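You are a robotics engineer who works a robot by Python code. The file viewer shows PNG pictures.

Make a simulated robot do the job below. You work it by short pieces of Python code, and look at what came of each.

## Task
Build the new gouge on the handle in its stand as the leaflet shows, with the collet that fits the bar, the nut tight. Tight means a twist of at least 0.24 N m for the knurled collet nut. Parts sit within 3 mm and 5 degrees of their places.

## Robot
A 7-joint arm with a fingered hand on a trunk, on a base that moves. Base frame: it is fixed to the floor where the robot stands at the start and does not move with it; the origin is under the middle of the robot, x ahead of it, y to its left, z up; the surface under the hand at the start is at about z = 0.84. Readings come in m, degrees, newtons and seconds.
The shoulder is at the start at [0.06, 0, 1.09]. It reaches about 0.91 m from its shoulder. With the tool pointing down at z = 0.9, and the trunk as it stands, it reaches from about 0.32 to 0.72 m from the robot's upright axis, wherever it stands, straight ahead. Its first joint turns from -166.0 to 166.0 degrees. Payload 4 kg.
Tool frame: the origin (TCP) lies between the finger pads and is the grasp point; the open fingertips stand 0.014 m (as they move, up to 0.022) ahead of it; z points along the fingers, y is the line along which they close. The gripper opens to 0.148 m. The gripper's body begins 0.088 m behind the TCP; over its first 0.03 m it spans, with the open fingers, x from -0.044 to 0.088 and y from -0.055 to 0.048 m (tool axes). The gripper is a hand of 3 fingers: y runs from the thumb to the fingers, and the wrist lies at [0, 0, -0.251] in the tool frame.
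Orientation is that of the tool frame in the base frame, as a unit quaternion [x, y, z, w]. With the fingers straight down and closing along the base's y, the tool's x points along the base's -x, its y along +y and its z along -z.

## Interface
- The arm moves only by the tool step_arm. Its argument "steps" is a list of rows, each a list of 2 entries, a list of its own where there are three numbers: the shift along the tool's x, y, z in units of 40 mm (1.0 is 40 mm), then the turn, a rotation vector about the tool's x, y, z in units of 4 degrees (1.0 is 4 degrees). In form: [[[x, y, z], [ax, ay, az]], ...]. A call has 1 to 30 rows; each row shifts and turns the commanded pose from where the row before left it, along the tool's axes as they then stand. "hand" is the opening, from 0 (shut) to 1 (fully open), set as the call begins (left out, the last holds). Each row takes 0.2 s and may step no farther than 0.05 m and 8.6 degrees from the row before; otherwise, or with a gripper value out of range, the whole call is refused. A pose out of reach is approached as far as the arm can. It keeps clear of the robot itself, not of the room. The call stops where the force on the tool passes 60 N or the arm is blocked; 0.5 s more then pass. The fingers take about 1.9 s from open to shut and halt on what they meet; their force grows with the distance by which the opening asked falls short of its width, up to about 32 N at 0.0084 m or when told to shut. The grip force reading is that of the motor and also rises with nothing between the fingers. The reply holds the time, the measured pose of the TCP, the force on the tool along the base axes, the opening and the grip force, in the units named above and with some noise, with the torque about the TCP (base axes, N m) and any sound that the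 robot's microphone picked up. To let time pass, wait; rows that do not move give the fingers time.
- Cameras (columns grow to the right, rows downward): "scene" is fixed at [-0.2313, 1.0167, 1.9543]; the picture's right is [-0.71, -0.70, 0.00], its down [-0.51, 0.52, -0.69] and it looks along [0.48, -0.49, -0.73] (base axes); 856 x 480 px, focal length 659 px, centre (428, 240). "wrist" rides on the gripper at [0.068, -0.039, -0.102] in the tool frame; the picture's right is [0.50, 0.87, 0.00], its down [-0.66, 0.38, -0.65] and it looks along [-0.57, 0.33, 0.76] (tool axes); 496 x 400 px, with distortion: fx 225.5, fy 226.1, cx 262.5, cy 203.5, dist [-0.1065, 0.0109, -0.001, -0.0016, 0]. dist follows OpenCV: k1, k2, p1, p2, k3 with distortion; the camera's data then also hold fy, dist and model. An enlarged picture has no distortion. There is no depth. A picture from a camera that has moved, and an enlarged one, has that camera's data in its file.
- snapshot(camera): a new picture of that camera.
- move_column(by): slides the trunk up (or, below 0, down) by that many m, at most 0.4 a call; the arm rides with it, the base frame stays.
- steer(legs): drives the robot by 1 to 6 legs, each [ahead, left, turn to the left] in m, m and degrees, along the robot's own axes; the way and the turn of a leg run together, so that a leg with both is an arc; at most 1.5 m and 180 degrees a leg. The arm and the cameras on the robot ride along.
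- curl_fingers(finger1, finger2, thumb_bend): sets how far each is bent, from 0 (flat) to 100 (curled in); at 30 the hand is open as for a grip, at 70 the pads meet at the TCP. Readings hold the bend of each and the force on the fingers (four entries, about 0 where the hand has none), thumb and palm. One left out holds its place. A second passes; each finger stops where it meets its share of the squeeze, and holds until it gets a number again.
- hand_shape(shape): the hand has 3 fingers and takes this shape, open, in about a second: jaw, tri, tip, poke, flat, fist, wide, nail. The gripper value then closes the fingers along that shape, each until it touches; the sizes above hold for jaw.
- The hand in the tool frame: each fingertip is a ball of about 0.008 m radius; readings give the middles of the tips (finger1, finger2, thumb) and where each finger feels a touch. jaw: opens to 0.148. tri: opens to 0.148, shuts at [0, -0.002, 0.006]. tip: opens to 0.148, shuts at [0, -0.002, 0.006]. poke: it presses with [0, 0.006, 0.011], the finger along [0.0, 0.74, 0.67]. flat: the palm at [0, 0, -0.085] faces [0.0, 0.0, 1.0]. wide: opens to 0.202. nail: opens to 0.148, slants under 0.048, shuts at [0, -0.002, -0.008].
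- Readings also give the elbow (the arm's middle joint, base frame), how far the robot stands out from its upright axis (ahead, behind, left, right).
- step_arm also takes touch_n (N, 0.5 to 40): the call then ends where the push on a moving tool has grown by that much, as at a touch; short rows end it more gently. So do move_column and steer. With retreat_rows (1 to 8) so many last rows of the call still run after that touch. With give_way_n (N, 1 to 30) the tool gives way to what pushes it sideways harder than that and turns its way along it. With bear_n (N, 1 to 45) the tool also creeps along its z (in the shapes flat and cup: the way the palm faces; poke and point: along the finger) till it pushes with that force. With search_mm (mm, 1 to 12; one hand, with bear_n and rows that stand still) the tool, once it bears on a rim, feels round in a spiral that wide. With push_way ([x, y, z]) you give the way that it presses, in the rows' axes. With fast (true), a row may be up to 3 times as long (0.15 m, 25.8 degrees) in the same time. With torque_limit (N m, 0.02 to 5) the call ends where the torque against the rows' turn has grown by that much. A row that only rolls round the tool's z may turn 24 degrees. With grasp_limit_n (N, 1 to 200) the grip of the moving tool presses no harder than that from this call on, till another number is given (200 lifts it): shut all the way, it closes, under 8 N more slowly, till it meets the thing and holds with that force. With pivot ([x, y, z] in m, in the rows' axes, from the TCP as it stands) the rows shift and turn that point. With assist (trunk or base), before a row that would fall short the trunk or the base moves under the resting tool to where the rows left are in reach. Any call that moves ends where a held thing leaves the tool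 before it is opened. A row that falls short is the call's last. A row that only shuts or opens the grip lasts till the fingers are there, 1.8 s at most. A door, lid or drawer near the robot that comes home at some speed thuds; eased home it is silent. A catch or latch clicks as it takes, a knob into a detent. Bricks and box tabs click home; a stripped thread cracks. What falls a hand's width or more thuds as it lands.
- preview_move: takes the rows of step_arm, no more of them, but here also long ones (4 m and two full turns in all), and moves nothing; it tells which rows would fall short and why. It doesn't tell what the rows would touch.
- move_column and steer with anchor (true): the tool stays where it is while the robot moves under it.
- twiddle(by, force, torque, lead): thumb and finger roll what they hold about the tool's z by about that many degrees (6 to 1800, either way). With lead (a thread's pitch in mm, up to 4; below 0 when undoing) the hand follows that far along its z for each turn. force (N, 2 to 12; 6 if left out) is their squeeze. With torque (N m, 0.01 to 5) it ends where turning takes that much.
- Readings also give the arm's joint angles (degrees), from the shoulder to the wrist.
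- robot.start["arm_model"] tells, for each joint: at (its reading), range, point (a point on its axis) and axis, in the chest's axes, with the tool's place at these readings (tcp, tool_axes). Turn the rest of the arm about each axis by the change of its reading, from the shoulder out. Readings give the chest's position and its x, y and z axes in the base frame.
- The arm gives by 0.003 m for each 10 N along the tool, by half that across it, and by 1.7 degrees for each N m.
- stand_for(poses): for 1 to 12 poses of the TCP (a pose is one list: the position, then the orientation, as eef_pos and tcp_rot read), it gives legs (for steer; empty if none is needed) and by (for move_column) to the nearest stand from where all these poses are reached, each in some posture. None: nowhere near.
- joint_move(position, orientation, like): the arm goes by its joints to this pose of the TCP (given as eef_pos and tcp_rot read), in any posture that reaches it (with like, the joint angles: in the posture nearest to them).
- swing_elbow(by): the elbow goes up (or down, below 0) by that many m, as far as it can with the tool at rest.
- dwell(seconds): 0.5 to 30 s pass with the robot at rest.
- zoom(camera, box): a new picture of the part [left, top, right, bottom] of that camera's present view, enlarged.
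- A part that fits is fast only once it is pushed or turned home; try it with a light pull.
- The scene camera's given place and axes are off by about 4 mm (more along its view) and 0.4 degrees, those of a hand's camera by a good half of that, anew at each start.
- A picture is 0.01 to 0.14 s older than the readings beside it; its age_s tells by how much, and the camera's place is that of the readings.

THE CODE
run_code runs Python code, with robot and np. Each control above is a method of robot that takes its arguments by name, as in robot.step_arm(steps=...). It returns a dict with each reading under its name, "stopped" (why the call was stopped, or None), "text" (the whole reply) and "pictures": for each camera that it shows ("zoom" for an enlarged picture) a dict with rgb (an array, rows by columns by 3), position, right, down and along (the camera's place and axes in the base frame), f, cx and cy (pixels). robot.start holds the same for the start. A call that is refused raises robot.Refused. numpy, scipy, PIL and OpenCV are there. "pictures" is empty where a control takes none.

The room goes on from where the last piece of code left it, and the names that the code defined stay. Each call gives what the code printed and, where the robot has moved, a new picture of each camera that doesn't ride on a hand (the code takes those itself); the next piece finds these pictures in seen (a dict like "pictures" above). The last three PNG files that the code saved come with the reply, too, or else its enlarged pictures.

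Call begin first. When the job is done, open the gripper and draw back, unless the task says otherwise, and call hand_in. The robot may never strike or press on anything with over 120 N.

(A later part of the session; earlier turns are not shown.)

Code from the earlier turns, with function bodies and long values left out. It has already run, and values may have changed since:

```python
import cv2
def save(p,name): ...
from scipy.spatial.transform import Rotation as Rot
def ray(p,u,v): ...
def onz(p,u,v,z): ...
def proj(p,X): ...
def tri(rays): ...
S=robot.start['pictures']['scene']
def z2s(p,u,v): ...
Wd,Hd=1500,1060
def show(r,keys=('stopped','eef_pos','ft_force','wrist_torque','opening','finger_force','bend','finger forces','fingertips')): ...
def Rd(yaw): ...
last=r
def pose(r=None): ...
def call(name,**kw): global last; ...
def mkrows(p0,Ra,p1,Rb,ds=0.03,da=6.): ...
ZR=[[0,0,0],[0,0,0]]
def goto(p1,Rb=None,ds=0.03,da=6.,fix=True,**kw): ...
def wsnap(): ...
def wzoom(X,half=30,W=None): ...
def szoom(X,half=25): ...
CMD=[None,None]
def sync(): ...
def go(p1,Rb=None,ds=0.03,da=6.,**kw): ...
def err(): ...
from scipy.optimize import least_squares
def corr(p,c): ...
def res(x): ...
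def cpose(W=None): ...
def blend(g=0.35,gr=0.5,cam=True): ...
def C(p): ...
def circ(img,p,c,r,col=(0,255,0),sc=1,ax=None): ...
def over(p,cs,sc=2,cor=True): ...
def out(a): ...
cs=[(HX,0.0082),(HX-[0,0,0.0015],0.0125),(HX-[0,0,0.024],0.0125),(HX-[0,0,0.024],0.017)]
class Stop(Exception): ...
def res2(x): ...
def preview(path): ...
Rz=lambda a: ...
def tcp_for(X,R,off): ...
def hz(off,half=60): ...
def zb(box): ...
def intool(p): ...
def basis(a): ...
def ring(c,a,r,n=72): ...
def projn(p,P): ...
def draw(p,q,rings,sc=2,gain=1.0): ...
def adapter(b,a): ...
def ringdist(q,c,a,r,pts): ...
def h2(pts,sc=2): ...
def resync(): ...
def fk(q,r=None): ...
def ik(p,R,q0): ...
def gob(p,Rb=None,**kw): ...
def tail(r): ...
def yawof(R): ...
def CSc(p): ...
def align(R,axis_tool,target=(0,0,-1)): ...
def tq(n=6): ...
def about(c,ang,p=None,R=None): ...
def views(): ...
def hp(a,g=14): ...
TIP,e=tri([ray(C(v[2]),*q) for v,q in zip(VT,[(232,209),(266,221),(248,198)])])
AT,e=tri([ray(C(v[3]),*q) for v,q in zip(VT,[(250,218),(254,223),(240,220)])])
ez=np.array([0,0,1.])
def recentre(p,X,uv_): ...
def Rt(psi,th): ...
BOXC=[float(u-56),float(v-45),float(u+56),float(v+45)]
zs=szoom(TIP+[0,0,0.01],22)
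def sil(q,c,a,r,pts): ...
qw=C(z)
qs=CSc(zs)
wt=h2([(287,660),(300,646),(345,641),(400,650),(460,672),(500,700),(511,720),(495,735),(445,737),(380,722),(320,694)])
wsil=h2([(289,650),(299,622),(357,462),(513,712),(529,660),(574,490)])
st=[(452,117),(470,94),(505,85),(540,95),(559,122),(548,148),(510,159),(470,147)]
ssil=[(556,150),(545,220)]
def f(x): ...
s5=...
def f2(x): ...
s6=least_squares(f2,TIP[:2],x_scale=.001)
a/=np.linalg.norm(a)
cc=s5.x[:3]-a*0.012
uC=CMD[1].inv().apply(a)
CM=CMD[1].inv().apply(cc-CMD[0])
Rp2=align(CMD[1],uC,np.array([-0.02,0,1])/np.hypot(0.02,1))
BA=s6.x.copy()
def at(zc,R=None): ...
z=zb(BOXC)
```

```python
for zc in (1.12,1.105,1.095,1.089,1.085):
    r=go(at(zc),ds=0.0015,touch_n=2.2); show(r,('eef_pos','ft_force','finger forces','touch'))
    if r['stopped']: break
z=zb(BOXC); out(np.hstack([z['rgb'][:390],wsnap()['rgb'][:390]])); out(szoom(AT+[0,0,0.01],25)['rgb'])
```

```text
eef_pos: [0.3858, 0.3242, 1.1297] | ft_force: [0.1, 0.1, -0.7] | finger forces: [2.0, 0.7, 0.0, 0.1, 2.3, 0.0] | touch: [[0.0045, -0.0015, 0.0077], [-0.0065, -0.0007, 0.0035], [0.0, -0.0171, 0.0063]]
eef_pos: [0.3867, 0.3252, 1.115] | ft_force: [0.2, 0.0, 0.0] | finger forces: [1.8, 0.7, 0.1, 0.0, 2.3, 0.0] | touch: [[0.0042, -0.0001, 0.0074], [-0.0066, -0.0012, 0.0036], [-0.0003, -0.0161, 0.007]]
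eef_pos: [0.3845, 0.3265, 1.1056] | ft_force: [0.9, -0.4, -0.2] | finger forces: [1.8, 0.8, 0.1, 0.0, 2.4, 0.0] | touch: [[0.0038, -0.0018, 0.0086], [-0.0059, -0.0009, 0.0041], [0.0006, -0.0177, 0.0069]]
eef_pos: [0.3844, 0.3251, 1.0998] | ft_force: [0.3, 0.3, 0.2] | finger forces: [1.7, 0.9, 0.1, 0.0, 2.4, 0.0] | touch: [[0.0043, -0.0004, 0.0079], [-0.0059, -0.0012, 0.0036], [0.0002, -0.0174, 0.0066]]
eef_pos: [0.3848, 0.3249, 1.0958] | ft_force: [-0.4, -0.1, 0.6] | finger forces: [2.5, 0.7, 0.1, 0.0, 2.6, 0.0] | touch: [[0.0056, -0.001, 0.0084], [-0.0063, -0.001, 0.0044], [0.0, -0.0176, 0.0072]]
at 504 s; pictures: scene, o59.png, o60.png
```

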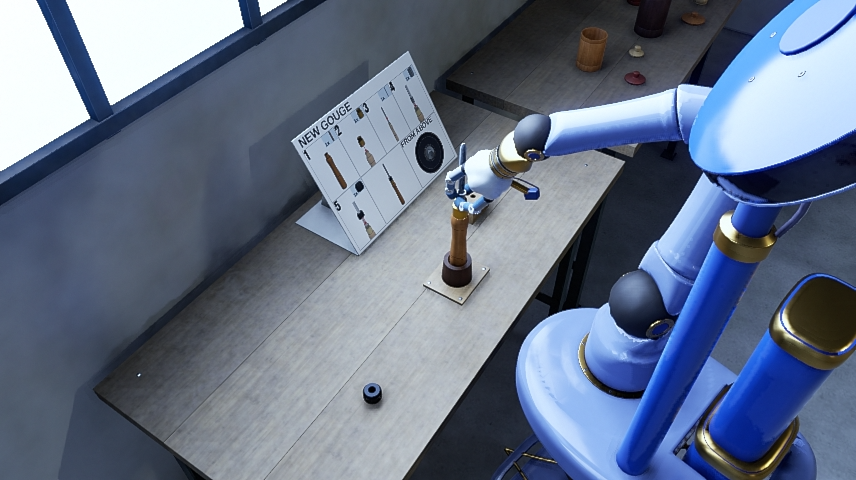

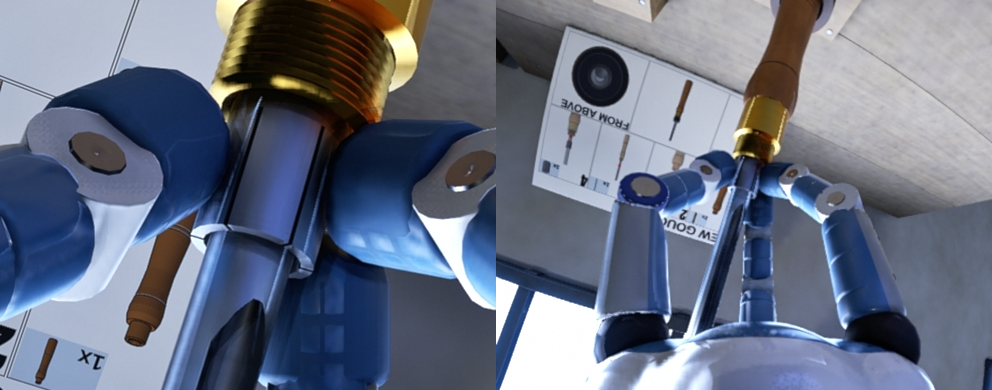

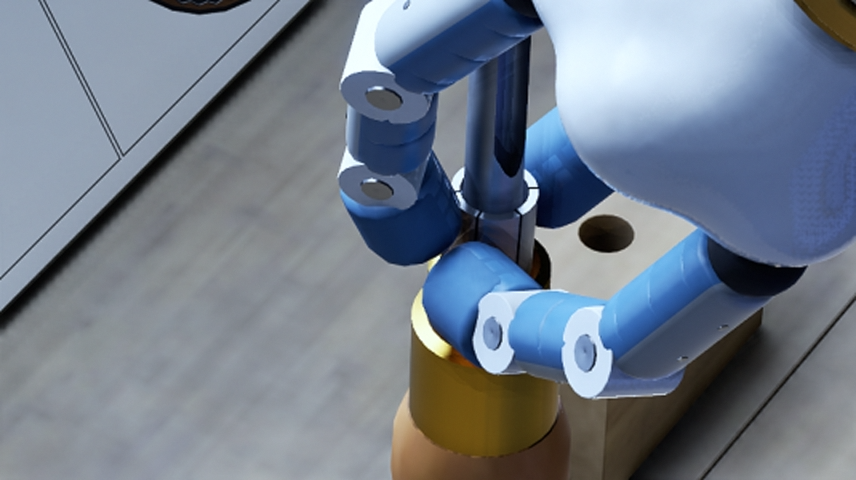

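```python
go(CMD[0]+[0,0,0.0008])
r=call('curl_fingers',thumb_bend=56); print(tail(r)); r=call('dwell',seconds=1.0); print(tail(r)); show(r,('bend','finger forces','mean force'))
r=call('curl_fingers',finger1=64,finger2=64); print(tail(r)); r=call('dwell',seconds=1.0); print(tail(r)); show(r,('bend','finger forces','mean force'))
gob(CMD[0]+[0,0,0.008],ds=0.003)
W=wsnap(); z=wzoom(AT+[0,0,0.005],40,W); out(cv2.resize(z['rgb'],None,fx=2,fy=2,interpolation=cv2.INTER_CUBIC)); zs=szoom(AT+[0,0,0.01],25); out(zs['rgb'])
```

```text
[]
[]
bend: [70.0, 69.0, 57.0] | finger forces: [0.2, 0.0, 0.0, 0.0, 0.0, 0.1] | mean force: [-0.26, 0.34, -0.15]
[]
[]
bend: [69.0, 66.0, 57.0] | finger forces: [0.1, 0.1, 0.0, 0.1, 0.0, 0.0] | mean force: [0.15, 0.07, 0.18]
at 511 s; pictures: scene, o61.png, o62.png
```

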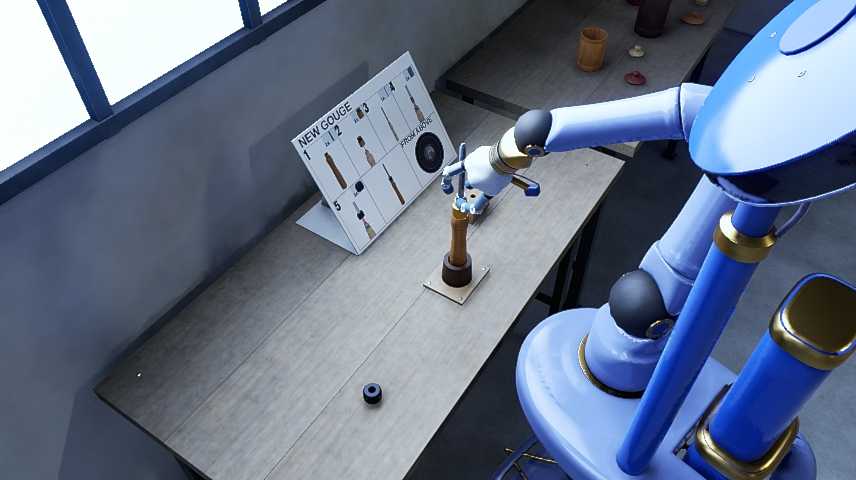

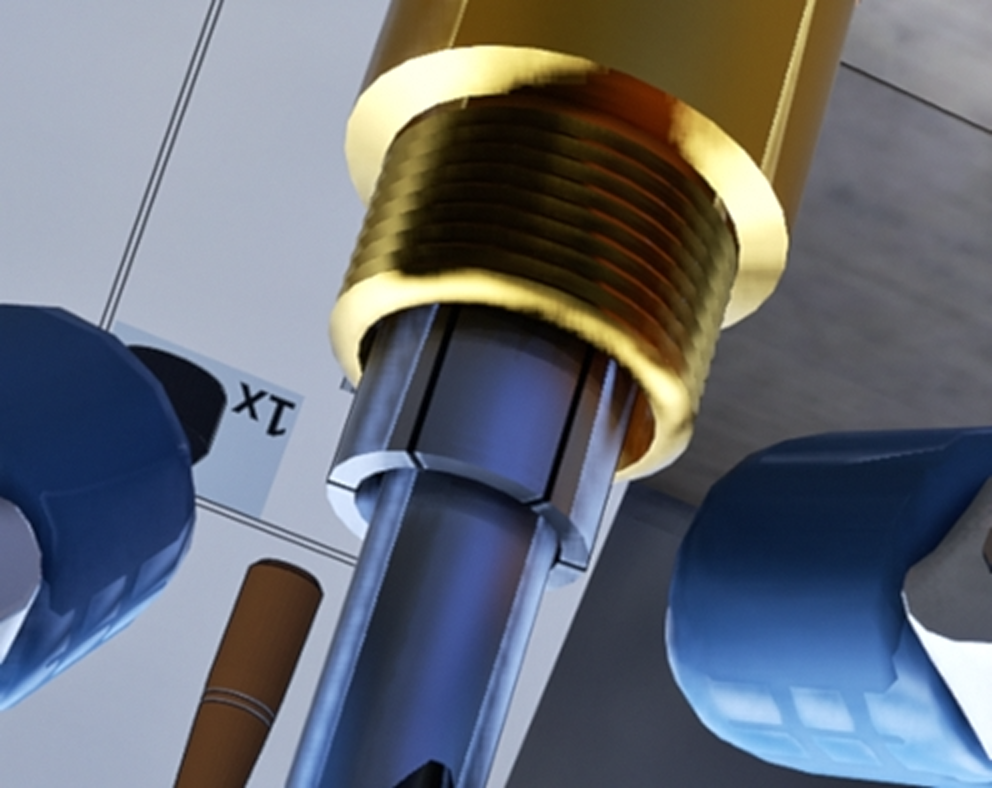

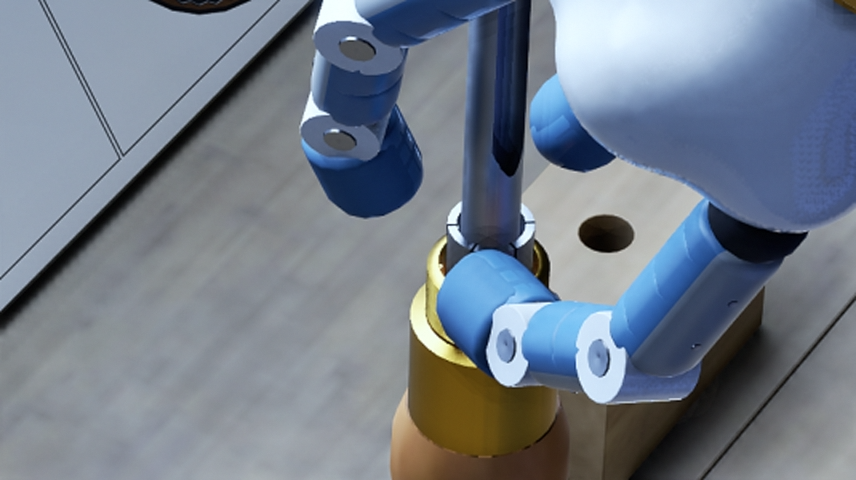

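```python
call('step_arm',steps=[ZR],grasp_limit_n=10)
r=call('curl_fingers',finger1=58,finger2=58,thumb_bend=45); r=call('dwell',seconds=1.0); show(r,('bend','finger forces'))
dv=np.array([np.cos(np.radians(185)),np.sin(np.radians(185)),0])
# turn a little round the bar so that the elbow comes back, then leave
gob(CMD[0]+dv*0.055+[0,0.008,0.02],ds=0.008,touch_n=3); print(last['joint angles'],last['elbow'])
def R2(psi,th): return Rd(psi-270)*Rot.from_euler('x',-th,degrees=True)
print(R2(180,35).apply([0,0,-1]),R2(180,35).apply([0,-1,0]))
for psi in (90,120,150,180): print(psi,ik(AT+[0,0,0.02],R2(psi,35),[-10,0,0,120,-30,40,60]))
W=wsnap(); z=wzoom(AT+[0,0,0.005],25,W); zs=szoom(AT+[0,0,0.005],18); out(np.hstack([z['rgb'][:390],zs['rgb'][50:440,250:746]]))
```

```text
bend: [57.0, 57.0, 45.0] | finger forces: [0.0, 0.0, 0.0, 0.1, 0.1, 0.1]
[-56.1, -35.9, -33.1, 137.2, -40.0, 45.0, -49.9] [-0.086, 0.1432, 1.382]
[-0.5736 -0.      0.8192] [-0.8192 -0.     -0.5736]
90 (array([-25.6,  15. ,  -3.8, 100.6, -31.6,  80.6, 121.7]), 0.0)
120 (array([-19. ,   3.2,   5.1, 115.7, -40. ,  63.5, 103.4]), 0.0)
150 (array([-11.8,  -8.1,   6.3, 127.8, -38.2,  42. ,  73.1]), 0.0)
180 (array([-25. , -14.8, -17.4, 133.2, -18.4,  27.1,  20.8]), 0.0)
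at 516 s; pictures: scene, o63.png
```

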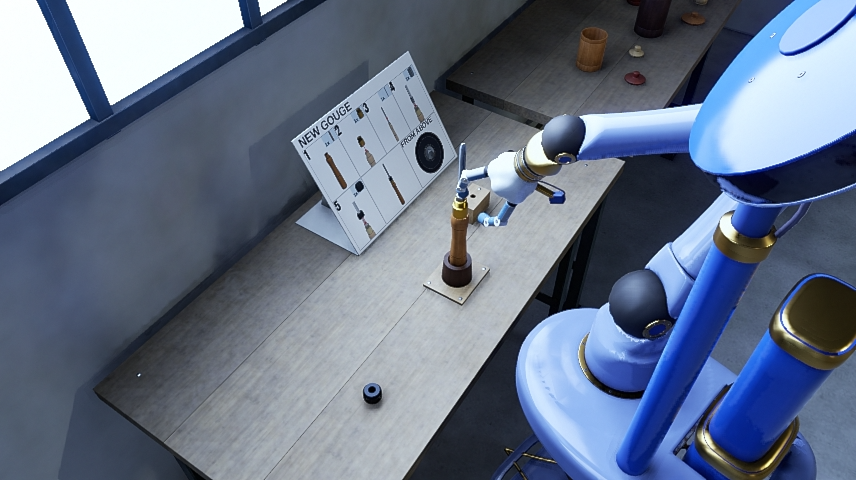

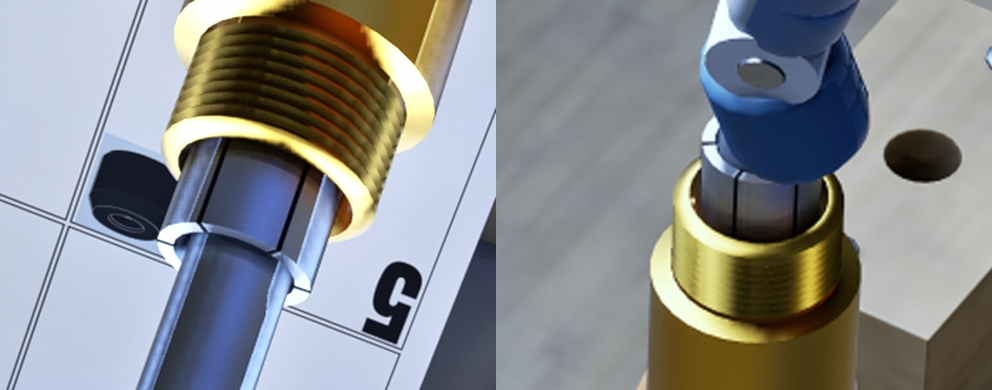

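```python
VA2=[(z,zs)]
def hv(a): return np.array([np.cos(np.radians(a)),np.sin(np.radians(a)),0])
gob(np.r_[AT[:2],1.125]+hv(165)*0.085,ds=0.012); print(last['joint angles'],last['elbow'])
Rq=R2(145,35)
gob(np.r_[AT[:2],1.125]+hv(145)*0.085,Rq,da=4); print(last['joint angles'],last['elbow'])
r=call('swing_elbow',by=0.1); print(last['joint angles'],last['elbow']); blend()
r=call('curl_fingers',finger1=56,finger2=56,thumb_bend=35); r=call('dwell',seconds=1.0)
gob(np.r_[AT[:2],1.11]+hv(145)*0.04,ds=0.008); 
W=wsnap(); z=wzoom(AT+[0,0,0.005],25,W); VA2.append((z,None))
out(np.hstack([cv2.resize(v[0]['rgb'][:390],None,fx=1.5,fy=1.5,interpolation=cv2.INTER_CUBIC) for v in VA2]))
```

```text
[-54.5, -38.6, -27.4, 139.2, -39.0, 47.8, -47.0] [-0.0979, 0.1359, 1.3746]
[-12.3, -16.8, 18.8, 128.9, -31.8, 56.0, 81.1] [-0.0683, 0.2935, 1.4213]
[-12.2, -16.6, 19.0, 128.8, -31.9, 56.2, 81.6] [-0.0707, 0.2954, 1.4216]
at 530 s; pictures: scene, o64.png
```

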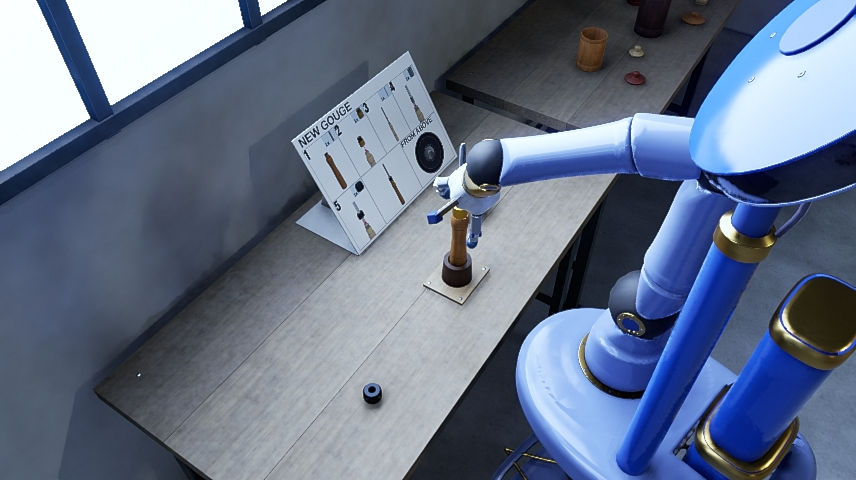

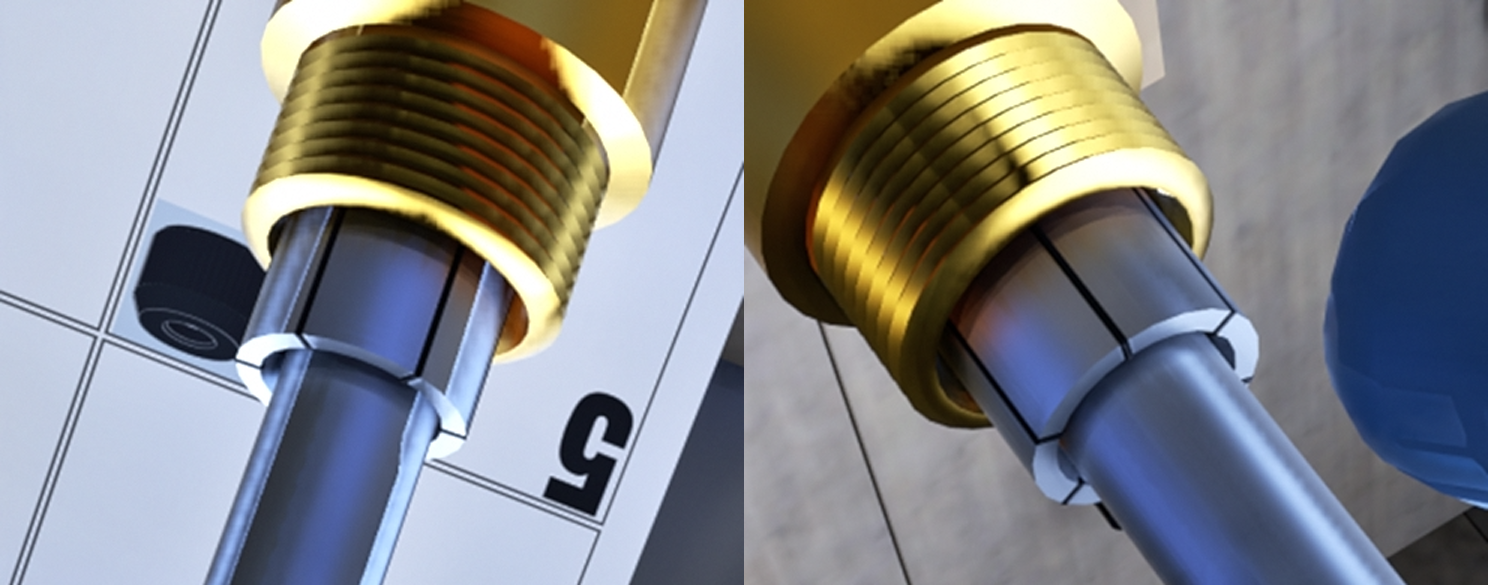

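```python
AT,e=tri([ray(C(VA2[0][0]),*h2([(402,268)],1.5)[0]),ray(CSc(VA2[0][1]),513,253)]); print(AT,e)
def onaxis(q,uv_,xy):
    o,d=ray(q,*uv_); t=((np.array(xy)-o[:2])@d[:2])/(d[:2]@d[:2]); return o+d*t
print(onaxis(C(VA2[0][0]),h2([(351,397)],1.5)[0],AT[:2]),onaxis(C(VA2[1][0]),h2([(402,403)],1.5)[0],AT[:2]))
PP=np.array([0,0.0075,0.006])
gob(tcp_for([AT[0],AT[1],1.104],Rq,PP),Rq,ds=0.005,touch_n=2.5); print(err())
W=wsnap(); z=wzoom(AT+[0,0,0.02],55,W); u2=Rq.inv().apply(ez)
out(draw(z,intool(z),[(PP,u2,0.006),(PP-u2*0.018,u2,0.0087)]))
```

```text
[0.3898 0.3157 1.0763] [1.7459412151242392e-05, 1.7459412151391724e-05]
[0.3899 0.3153 1.0875] [0.3896 0.3157 1.0876]
(array([ 0.5122, -0.5469,  1.4063]), array([0.0028, 0.0487, 0.0838]))
at 532 s; pictures: scene, o65.png
```

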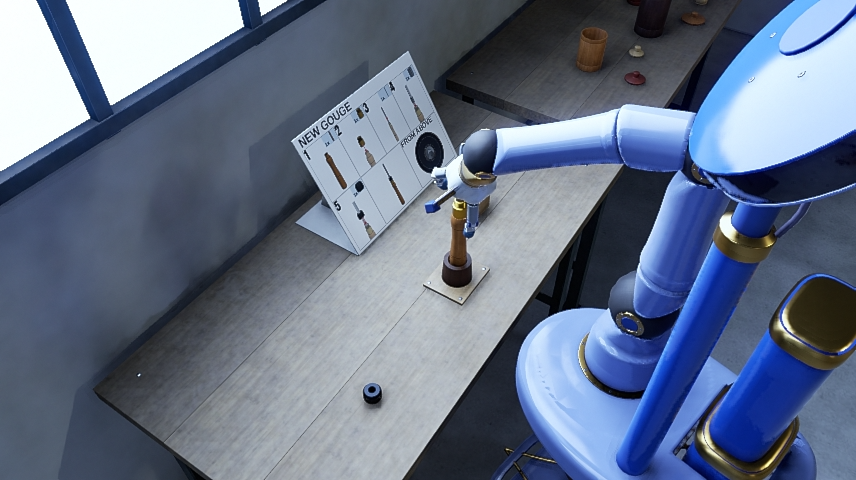

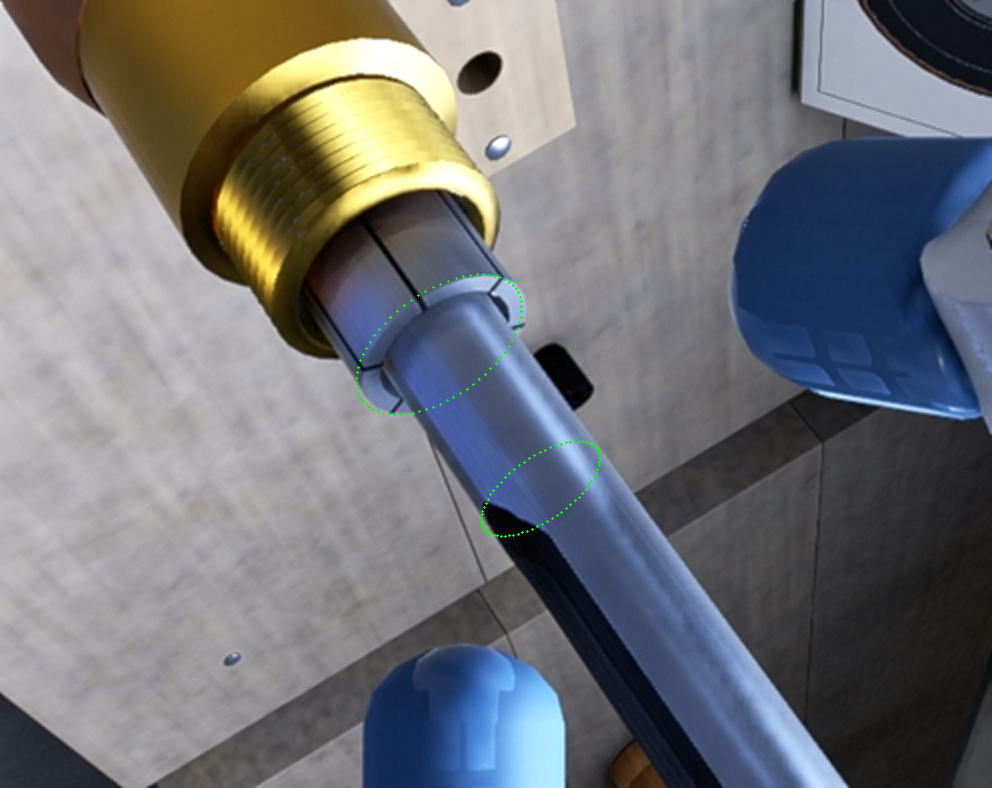

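```python
PP=np.array([0,0.0088,0.006])
gob(tcp_for([AT[0],AT[1],1.0848],Rq,PP),Rq,ds=0.004,touch_n=2.5)
call('step_arm',steps=[ZR],grasp_limit_n=10)
for b in (62,64,65,66,67,68):
    r=call('curl_fingers',finger1=b,finger2=b); r=call('dwell',seconds=0.7); show(r,('bend','finger forces','touch','mean force'))
    if min(r['finger forces'][:2])>4: break
W=wsnap(); z=wzoom(AT+[0,0,0.01],50,W); out(z['rgb'])
```

```text
bend: [62.0, 62.0, 36.0] | finger forces: [0.0, 0.1, 0.0, 0.0, 0.0, 0.1] | touch: None | mean force: [0.15, 0.09, -0.18]
bend: [64.0, 64.0, 36.0] | finger forces: [0.0, 0.0, 0.1, 0.0, 0.1, 0.0] | touch: None | mean force: [-0.02, 0.13, 0.06]
bend: [65.0, 65.0, 36.0] | finger forces: [2.5, 2.4, 0.1, 0.0, 0.0, 0.1] | touch: [[0.0075, 0.0089, 0.005], [-0.0087, 0.0083, 0.0047], None] | mean force: [0.37, -0.01, -0.09]
bend: [65.0, 65.0, 36.0] | finger forces: [4.1, 3.7, 0.1, 0.0, 0.0, 0.0] | touch: [[0.0084, 0.0069, 0.0081], [-0.0091, 0.0067, 0.0068], None] | mean force: [-0.15, 0.15, 2.17]
bend: [65.0, 65.0, 36.0] | finger forces: [5.9, 5.2, 0.1, 0.1, 0.0, 0.1] | touch: [[0.0085, 0.0069, 0.0083], [-0.0089, 0.0072, 0.0068], None] | mean force: [0.11, -0.05, 2.53]
at 542 s; pictures: scene, o66.png
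```

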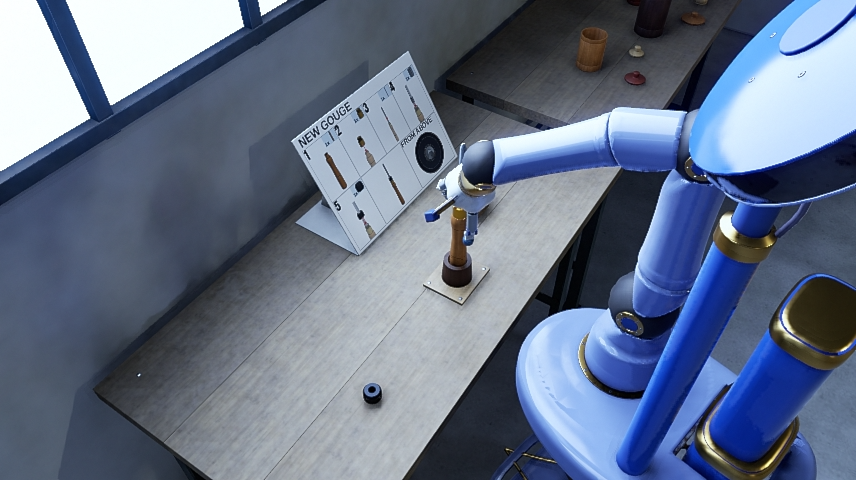

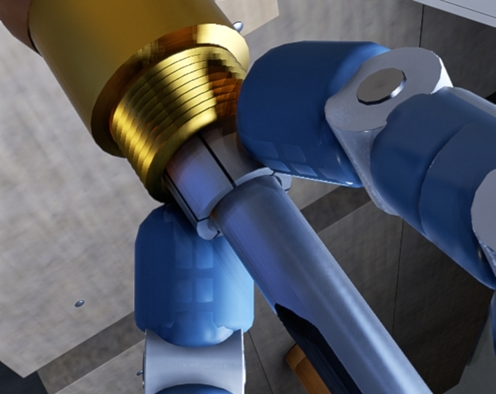

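```python
def call(name,**kw):
    global last
    r=getattr(robot,name)(**kw)
    if 'eef_pos' in r: last=r
    for l in r['text'].splitlines():
        if 'heard' in l: print('   SOUND:',l,r.get('time_s'))
    return r
Pk=CMD[0].copy()
for i in range(4):
    r=go(CMD[0]-[0,0,0.0006]); r=call('dwell',seconds=0.6); show(r,('mean force','finger forces','touch'))
    if r['mean force'][2]>7: break
W=wsnap(); z=wzoom(AT+[0,0,0.01],50,W); out(z['rgb'])
```

```text
mean force: [0.44, 0.43, 3.23] | finger forces: [6.3, 5.4, 0.0, 0.1, 0.1, 0.1] | touch: [[0.0088, 0.0069, 0.0079], [-0.0093, 0.0064, 0.0064], None]
mean force: [0.68, 0.89, 3.9] | finger forces: [6.4, 5.3, 0.0, 0.1, 0.0, 0.0] | touch: [[0.01, 0.0074, 0.008], [-0.0083, 0.0068, 0.0071], None]
mean force: [0.5, 0.52, 3.98] | finger forces: [6.6, 5.3, 0.1, 0.0, 0.0, 0.0] | touch: [[0.0107, 0.007, 0.0078], [-0.0076, 0.0072, 0.0081], None]
mean force: [-0.07, 0.52, 6.65] | finger forces: [7.3, 6.5, 0.1, 0.1, 0.0, 0.0] | touch: [[0.0098, 0.0072, 0.0082], [-0.0087, 0.0082, 0.0075], None]
at 547 s; pictures: scene, o67.png
```

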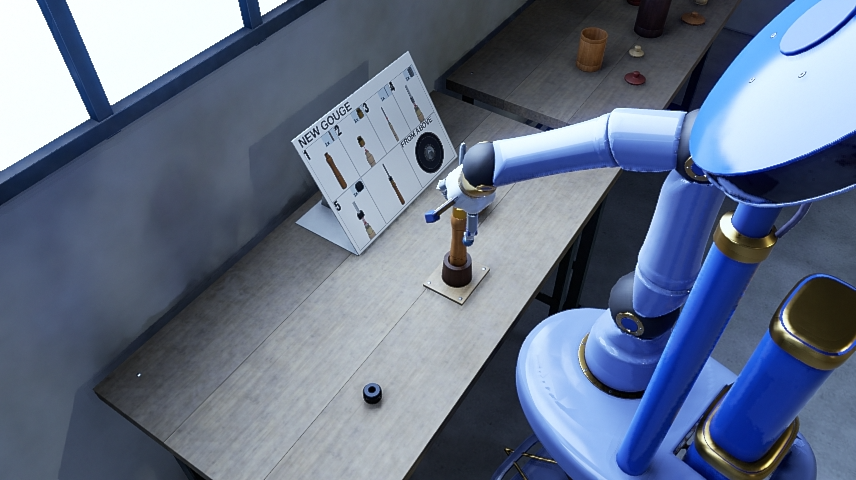

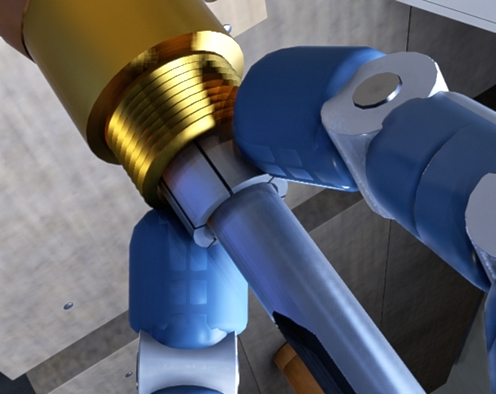

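```python
ims=[]
for i in range(9):
    r=go(CMD[0]+[0,0,0.0008]); r=call('dwell',seconds=0.6); show(r,('mean force','finger forces','touch'))
    if r['mean force'][2]<-2.3: break
W=wsnap(); z=wzoom(AT+[0,0,0.01],50,W); out(z['rgb']); print(CMD[0]-Pk)
```

```text
mean force: [-0.24, 0.0, 4.54] | finger forces: [6.6, 6.0, 0.0, 0.1, 0.0, 0.0] | touch: [[0.0101, 0.0072, 0.0082], [-0.0085, 0.0082, 0.0067], None]
mean force: [0.35, 0.08, 2.28] | finger forces: [5.6, 5.3, 0.0, 0.1, 0.1, 0.1] | touch: [[0.009, 0.0076, 0.0071], [-0.0078, 0.0083, 0.0065], None]
mean force: [-0.23, -0.23, 1.92] | finger forces: [5.3, 5.1, 0.0, 0.0, 0.1, 0.0] | touch: [[0.0091, 0.0065, 0.0068], [-0.0077, 0.0067, 0.0067], None]
mean force: [-0.21, -0.33, -0.2] | finger forces: [4.8, 4.8, 0.0, 0.1, 0.0, 0.0] | touch: [[0.0091, 0.0074, 0.0072], [-0.0078, 0.007, 0.0074], None]
mean force: [-0.02, -0.02, -0.18] | finger forces: [5.0, 4.8, 0.0, 0.0, 0.0, 0.0] | touch: [[0.0095, 0.0078, 0.0072], [-0.0084, 0.007, 0.0069], None]
mean force: [0.14, 0.13, -0.42] | finger forces: [4.9, 4.8, 0.1, 0.1, 0.0, 0.0] | touch: [[0.0092, 0.008, 0.0072], [-0.0079, 0.0072, 0.0067], None]
mean force: [-0.25, 0.06, -0.17] | finger forces: [4.8, 4.9, 0.0, 0.0, 0.0, 0.0] | touch: [[0.0087, 0.0073, 0.0074], [-0.0081, 0.0065, 0.0073], None]
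mean force: [-0.07, 0.1, -0.04] | finger forces: [4.9, 4.8, 0.1, 0.0, 0.0, 0.0] | touch: [[0.0087, 0.007, 0.0065], [-0.0082, 0.0065, 0.0069], None]
mean force: [0.13, -0.29, -0.52] | finger forces: [4.8, 4.8, 0.0, 0.0, 0.1, 0.0] | touch: [[0.0086, 0.0077, 0.0069], [-0.0074, 0.007, 0.0067], None]
[0.     0.     0.0048]
at 556 s; pictures: scene, o68.png
```

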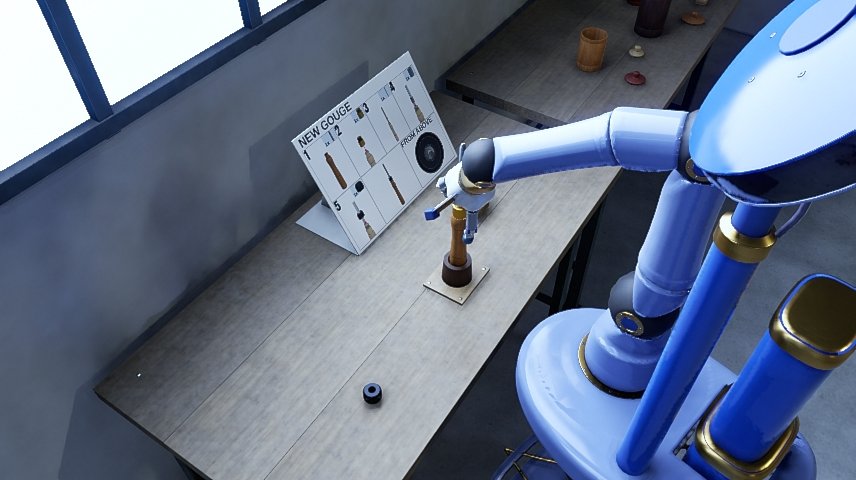

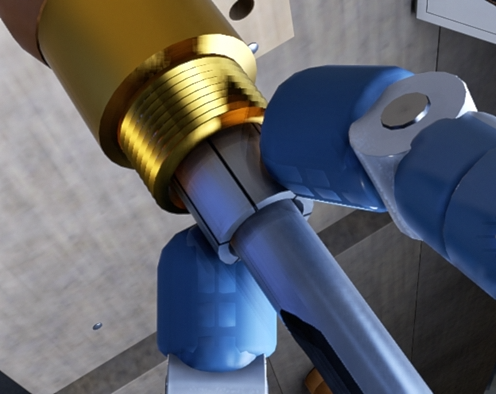

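```python
go(Pk+[0,0,0.0012],ds=0.001)
r=call('curl_fingers',finger1=60,finger2=60); r=call('dwell',seconds=0.8); show(r,('bend','finger forces'))
PP=np.array([0,0.0072,0.006])
gob(tcp_for([AT[0],AT[1],1.099],Rq,PP),Rq,ds=0.004)
for b in (64,66,67):
    r=call('curl_fingers',finger1=b,finger2=b); r=call('dwell',seconds=0.7); show(r,('bend','finger forces','touch','mean force'))
    if min(r['finger forces'][:2])>0.4: break
W=wsnap(); u,v=proj(W,AT+[0,0,0.012]); BOXE=[float(u-56),float(v-45),float(u+56),float(v+45)]
ims=[zb(BOXE)['rgb'][:390]]
for i in range(16):
    r=go(CMD[0]-[0,0,0.0008]); r=call('dwell',seconds=0.5); show(r,('mean force','finger forces','touch'))
    if r['mean force'][2]>9: break
ims.append(zb(BOXE)['rgb'][:390]); out(np.hstack(ims)); print(CMD[0]+CMD[1].apply(PP))
```

```text
bend: [60.0, 60.0, 36.0] | finger forces: [0.1, 0.0, 0.0, 0.1, 0.2, 0.1]
bend: [64.0, 64.0, 36.0] | finger forces: [0.0, 0.0, 0.0, 0.0, 0.0, 0.0] | touch: None | mean force: [-0.15, 0.05, 0.25]
bend: [66.0, 66.0, 36.0] | finger forces: [0.2, 0.0, 0.0, 0.1, 0.0, 0.0] | touch: None | mean force: [0.39, 0.21, -0.04]
bend: [67.0, 67.0, 36.0] | finger forces: [3.3, 3.1, 0.1, 0.0, 0.1, 0.0] | touch: [[0.0061, 0.0051, 0.0044], [-0.0059, 0.005, 0.0053], None] | mean force: [0.07, 0.02, 0.21]
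mean force: [0.1, -0.15, 0.6] | finger forces: [3.4, 3.1, 0.0, 0.1, 0.1, 0.0] | touch: [[0.0057, 0.0049, 0.005], [-0.0058, 0.0051, 0.0056], None]
mean force: [0.13, -0.23, 2.22] | finger forces: [3.5, 3.2, 0.0, 0.0, 0.0, 0.0] | touch: [[0.0062, 0.005, 0.0049], [-0.0058, 0.0054, 0.0051], None]
mean force: [0.47, 0.03, 2.64] | finger forces: [3.5, 3.2, 0.0, 0.1, 0.1, 0.0] | touch: [[0.005, 0.0052, 0.0051], [-0.0058, 0.0061, 0.0048], None]
mean force: [0.2, 0.01, 2.56] | finger forces: [3.4, 3.2, 0.0, 0.0, 0.0, 0.1] | touch: [[0.0045, 0.0064, 0.0047], [-0.006, 0.0066, 0.0057], None]
mean force: [0.41, -0.1, 2.77] | finger forces: [3.3, 3.2, 0.2, 0.0, 0.0, 0.1] | touch: [[0.0052, 0.0052, 0.005], [-0.006, 0.0062, 0.0058], None]
mean force: [0.44, -0.14, 2.65] | finger forces: [3.4, 3.1, 0.1, 0.0, 0.1, 0.0] | touch: [[0.0053, 0.0041, 0.005], [-0.0061, 0.0053, 0.0054], None]
mean force: [0.06, 0.36, 2.79] | finger forces: [3.0, 2.9, 0.0, 0.0, 0.0, 0.0] | touch: [[0.005, 0.0045, 0.0054], [-0.0055, 0.0054, 0.0052], None]
mean force: [0.1, -0.03, 2.42] | finger forces: [3.3, 3.3, 0.0, 0.1, 0.1, 0.0] | touch: [[0.0055, 0.0055, 0.0049], [-0.0057, 0.0067, 0.0058], None]
mean force: [0.41, -0.01, 3.37] | finger forces: [3.6, 3.4, 0.0, 0.0, 0.0, 0.1] | touch: [[0.0053, 0.0047, 0.0048], [-0.0061, 0.0056, 0.0064], None]
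mean force: [0.38, -0.08, 3.04] | finger forces: [1.2, 1.3, 0.0, 0.0, 0.0, 0.0] | touch: [[0.0088, 0.0038, 0.0083], [-0.0075, 0.0035, 0.0079], None]
mean force: [0.17, 0.05, -0.18] | finger forces: [0.1, 0.0, 0.1, 0.0, 0.2, 0.0] | touch: None
mean force: [0.07, -0.07, 0.41] | finger forces: [0.1, 0.2, 0.1, 0.0, 0.2, 0.0] | touch: None
mean force: [0.38, -0.43, -0.06] | finger forces: [0.1, 0.0, 0.0, 0.0, 0.0, 0.0] | touch: None
mean force: [0.49, 0.03, 0.14] | finger forces: [0.1, 0.2, 0.1, 0.0, 0.0, 0.1] | touch: None
mean force: [0.11, -0.17, 0.03] | finger forces: [0.1, 0.1, 0.0, 0.0, 0.0, 0.0] | touch: None
mean force: [0.28, -0.05, 0.18] | finger forces: [0.1, 0.1, 0.0, 0.0, 0.0, 0.1] | touch: None
[0.3898 0.3155 1.087 ]
at 581 s; pictures: scene, o69.png
```

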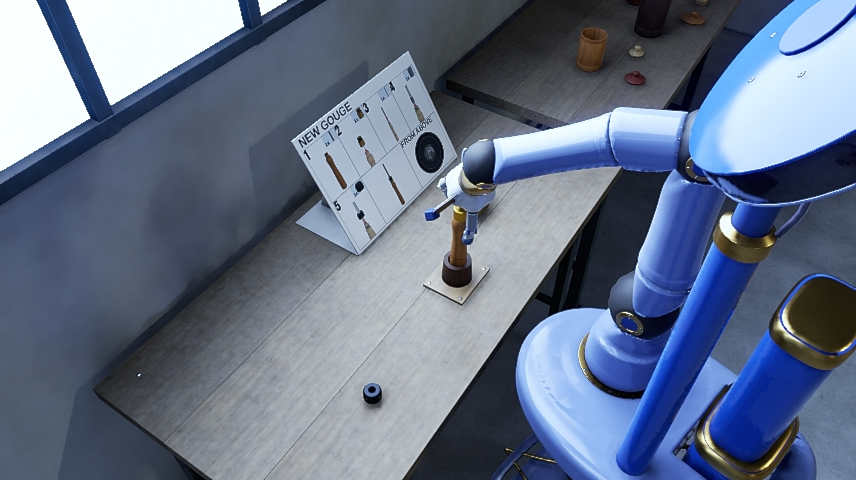

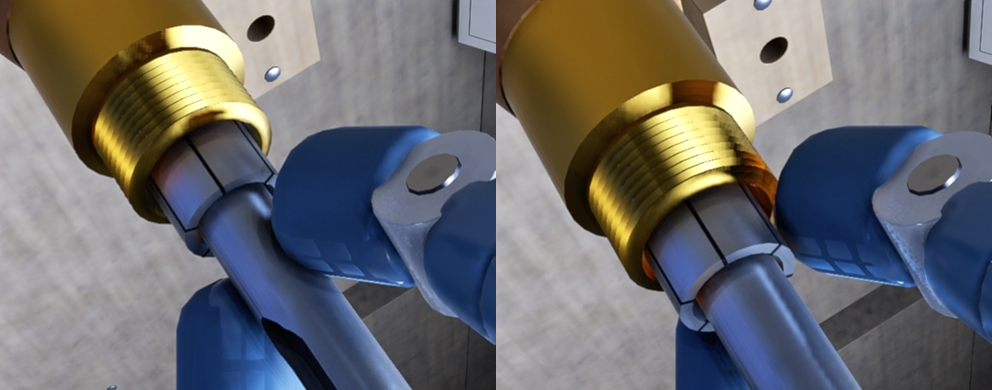

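```python
r=call('curl_fingers',finger1=56,finger2=56); r=call('dwell',seconds=1.5); show(r,('bend','finger forces'))
ims=[zb(BOXE)['rgb'][:390]]
gob(CMD[0]+[0,0,0.02],ds=0.005,touch_n=2.5)
gob(np.r_[AT[:2],1.125]+hv(145)*0.085,ds=0.008,touch_n=2.5)
gob(np.r_[AT[:2],1.125]+hv(175)*0.09,Rt(185,36),da=4); print(last['joint angles'],last['elbow'])
W=wsnap(); z=wzoom(AT+[0,0,0.005],22,W); zs=szoom(AT+[0,0,0.005],18); out(np.hstack([ims[0],z['rgb'][:390],zs['rgb'][50:440,250:746]]))
zs2=szoom([AT[0],AT[1],1.03],85); out(zs2['rgb'])
```

```text
bend: [56.0, 56.0, 36.0] | finger forces: [0.0, 0.0, 0.0, 0.0, 0.0, 0.0]
[-52.1, -41.5, -25.9, 141.8, -41.8, 48.1, -47.0] [-0.1146, 0.1287, 1.3645]
at 597 s; pictures: scene, o70.png, o71.png
```

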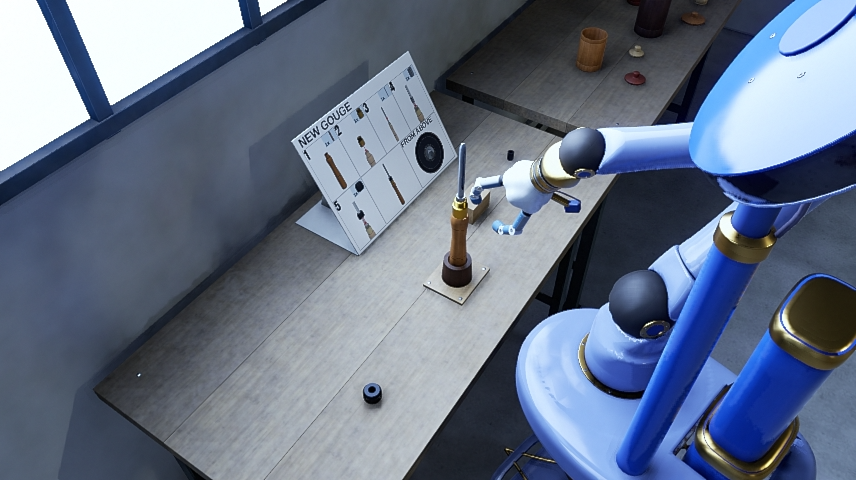

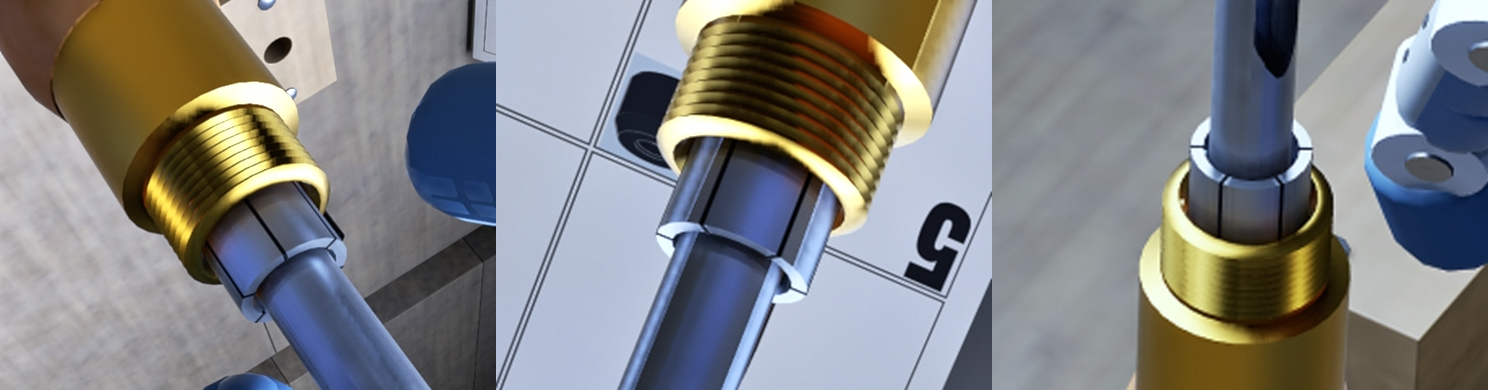

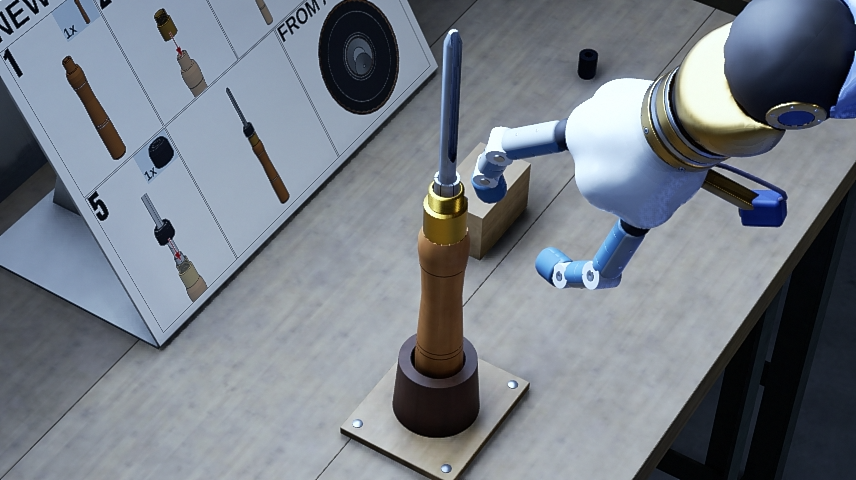

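```python
Hs=cv2.getPerspectiveTransform(np.float32([[0,0],[Wd,0],[Wd,Hd],[0,Hd]]),cs.astype(np.float32)) if isinstance(cs,np.ndarray) else None
cs4=np.array([[291.54,141.2378],[408.8712,50.9556],[457.4623,156.3725],[359.3815,254.4488]])
Hs=cv2.getPerspectiveTransform(np.float32([[0,0],[Wd,0],[Wd,Hd],[0,Hd]]),cs4.astype(np.float32))
def leaf(x0,y0,x1,y1,sc=4):
    c=cv2.perspectiveTransform(np.float32([[[x0,y0],[x1,y0],[x1,y1],[x0,y1]]]),Hs)[0]; m=c.mean(0)
    acc=0
    for k in range(4):
        p=robot.zoom(camera='scene',box=[float(m[0]-50),float(m[1]-28),float(m[0]+50),float(m[1]+28)])['pictures']['zoom']; acc=acc+p['rgb'].astype(np.float32)/4
    cc=np.float32([proj(p,ray(S,*q)[0]+ray(S,*q)[1]) for q in c])
    w,h=(x1-x0)*sc,(y1-y0)*sc
    o=cv2.warpPerspective(acc,cv2.getPerspectiveTransform(cc,np.float32([[0,0],[w,0],[w,h],[0,h]])),(w,h),flags=cv2.INTER_CUBIC)
    return np.clip(o*220/np.percentile(o,90),0,255).astype(np.uint8)
out(np.hstack([leaf(150,770,260,1020),leaf(1235,300,1345,550),leaf(605,660,715,910)]))
```

```text
at 597 s; pictures: o72.png
```

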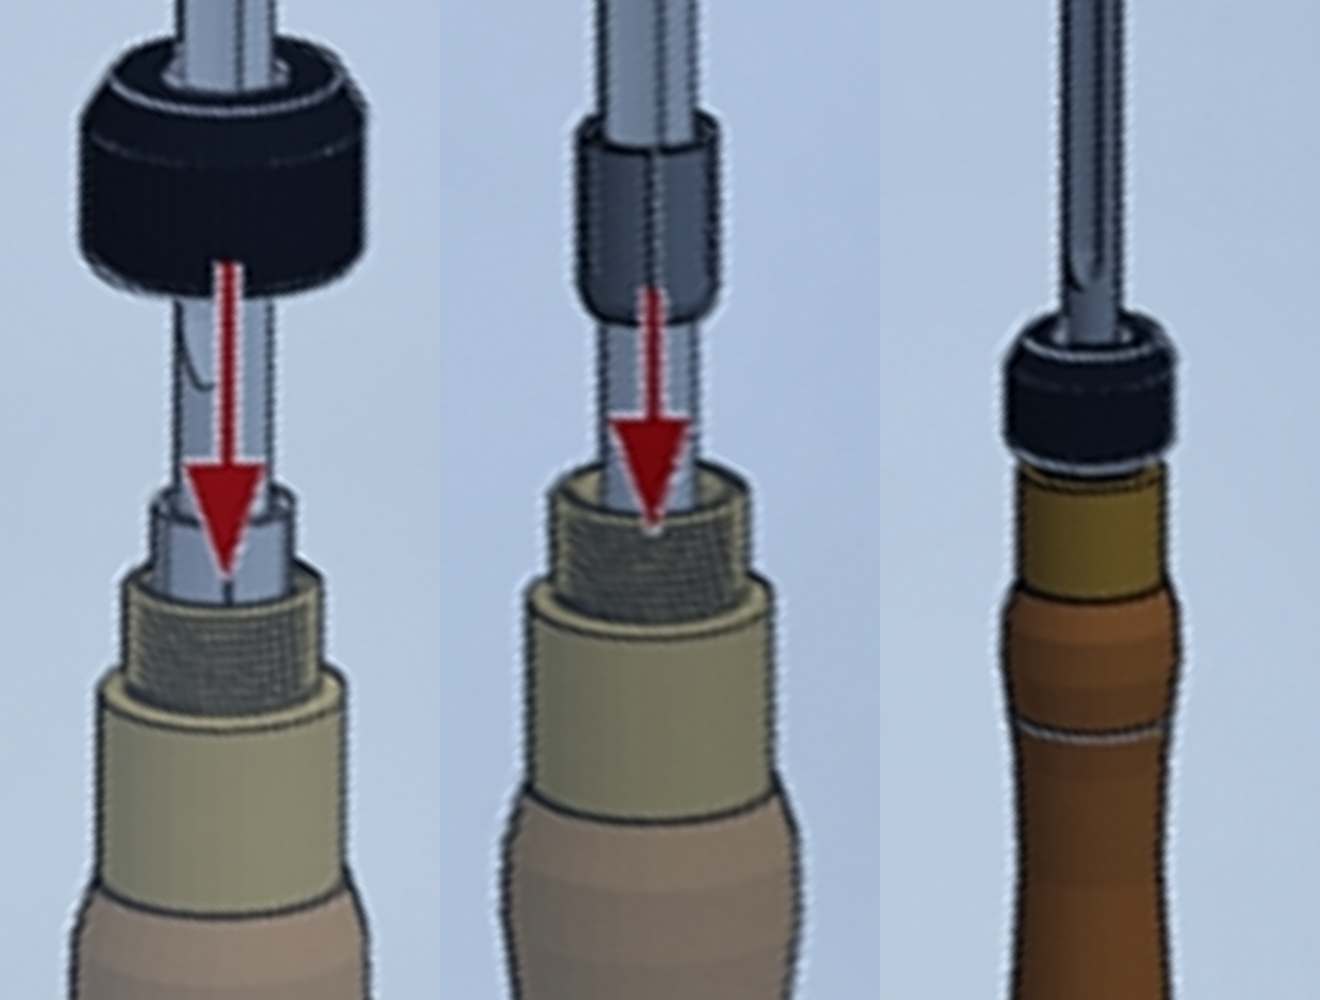

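```python
AT2,e=tri([ray(C(z),763-496,178),ray(CSc(zs),1247-992+250,206+50)]); print(AT2,e)
AX=AT2[:2].copy()
Rr=Rt(185,36); PB=np.array([0,-0.0062,0.006])
r=call('curl_fingers',finger1=60,finger2=60,thumb_bend=52); r=call('dwell',seconds=1.0)
gob(tcp_for(np.r_[AX,1.104]+hv(185)*0.04,Rr,PB),Rr,ds=0.008,touch_n=2.5)
gob(tcp_for(np.r_[AX,1.104],Rr,PB),Rr,ds=0.004,touch_n=2.5)
r=call('curl_fingers',finger1=68.5,finger2=68.5,thumb_bend=62); r=call('dwell',seconds=0.8); show(r,('bend','finger forces','touch','mean force'))
for b in (64,65,66,67):
    r=call('curl_fingers',thumb_bend=b); r=call('dwell',seconds=0.7); show(r,('bend','finger forces','touch','mean force'))
    if r['finger forces'][4]>2: break
W=wsnap(); u,v=proj(W,AT+[0,0,0.018]); BOXE=[float(u-56),float(v-45),float(u+56),float(v+45)]
out(np.hstack([zb(BOXE)['rgb'][:390],szoom(AT+[0,0,0.015],22)['rgb'][50:440,250:746]]))
```

```text
[0.3901 0.3159 1.0762] [0.00043482700776022485, 0.0004348270077603461]
bend: [68.0, 68.0, 62.0] | finger forces: [0.1, 0.0, 0.1, 0.0, 0.0, 0.0] | touch: None | mean force: [-0.02, 0.04, -0.01]
bend: [68.0, 68.0, 64.0] | finger forces: [0.0, 0.1, 0.0, 0.1, 0.3, 0.0] | touch: None | mean force: [-0.02, -0.1, 0.01]
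bend: [68.0, 68.0, 64.0] | finger forces: [0.8, 0.3, 0.0, 0.1, 1.0, 0.0] | touch: [[0.0058, -0.001, 0.0091], [-0.0069, -0.0009, 0.0029], [0.0006, -0.012, 0.0062]] | mean force: [0.4, -0.4, -0.03]
bend: [69.0, 68.0, 64.0] | finger forces: [1.8, 0.3, 0.0, 0.0, 1.8, 0.0] | touch: [[0.006, -0.0023, 0.0091], None, [0.0, -0.0121, 0.0066]] | mean force: [-0.05, -0.09, -0.18]
bend: [69.0, 69.0, 66.0] | finger forces: [2.7, 0.6, 0.0, 0.0, 2.9, 0.0] | touch: [[0.0085, -0.0016, 0.0102], [-0.0071, -0.0036, 0.0033], [-0.0003, -0.012, 0.0066]] | mean force: [0.38, 0.16, 0.07]
at 614 s; pictures: scene, o73.png
```

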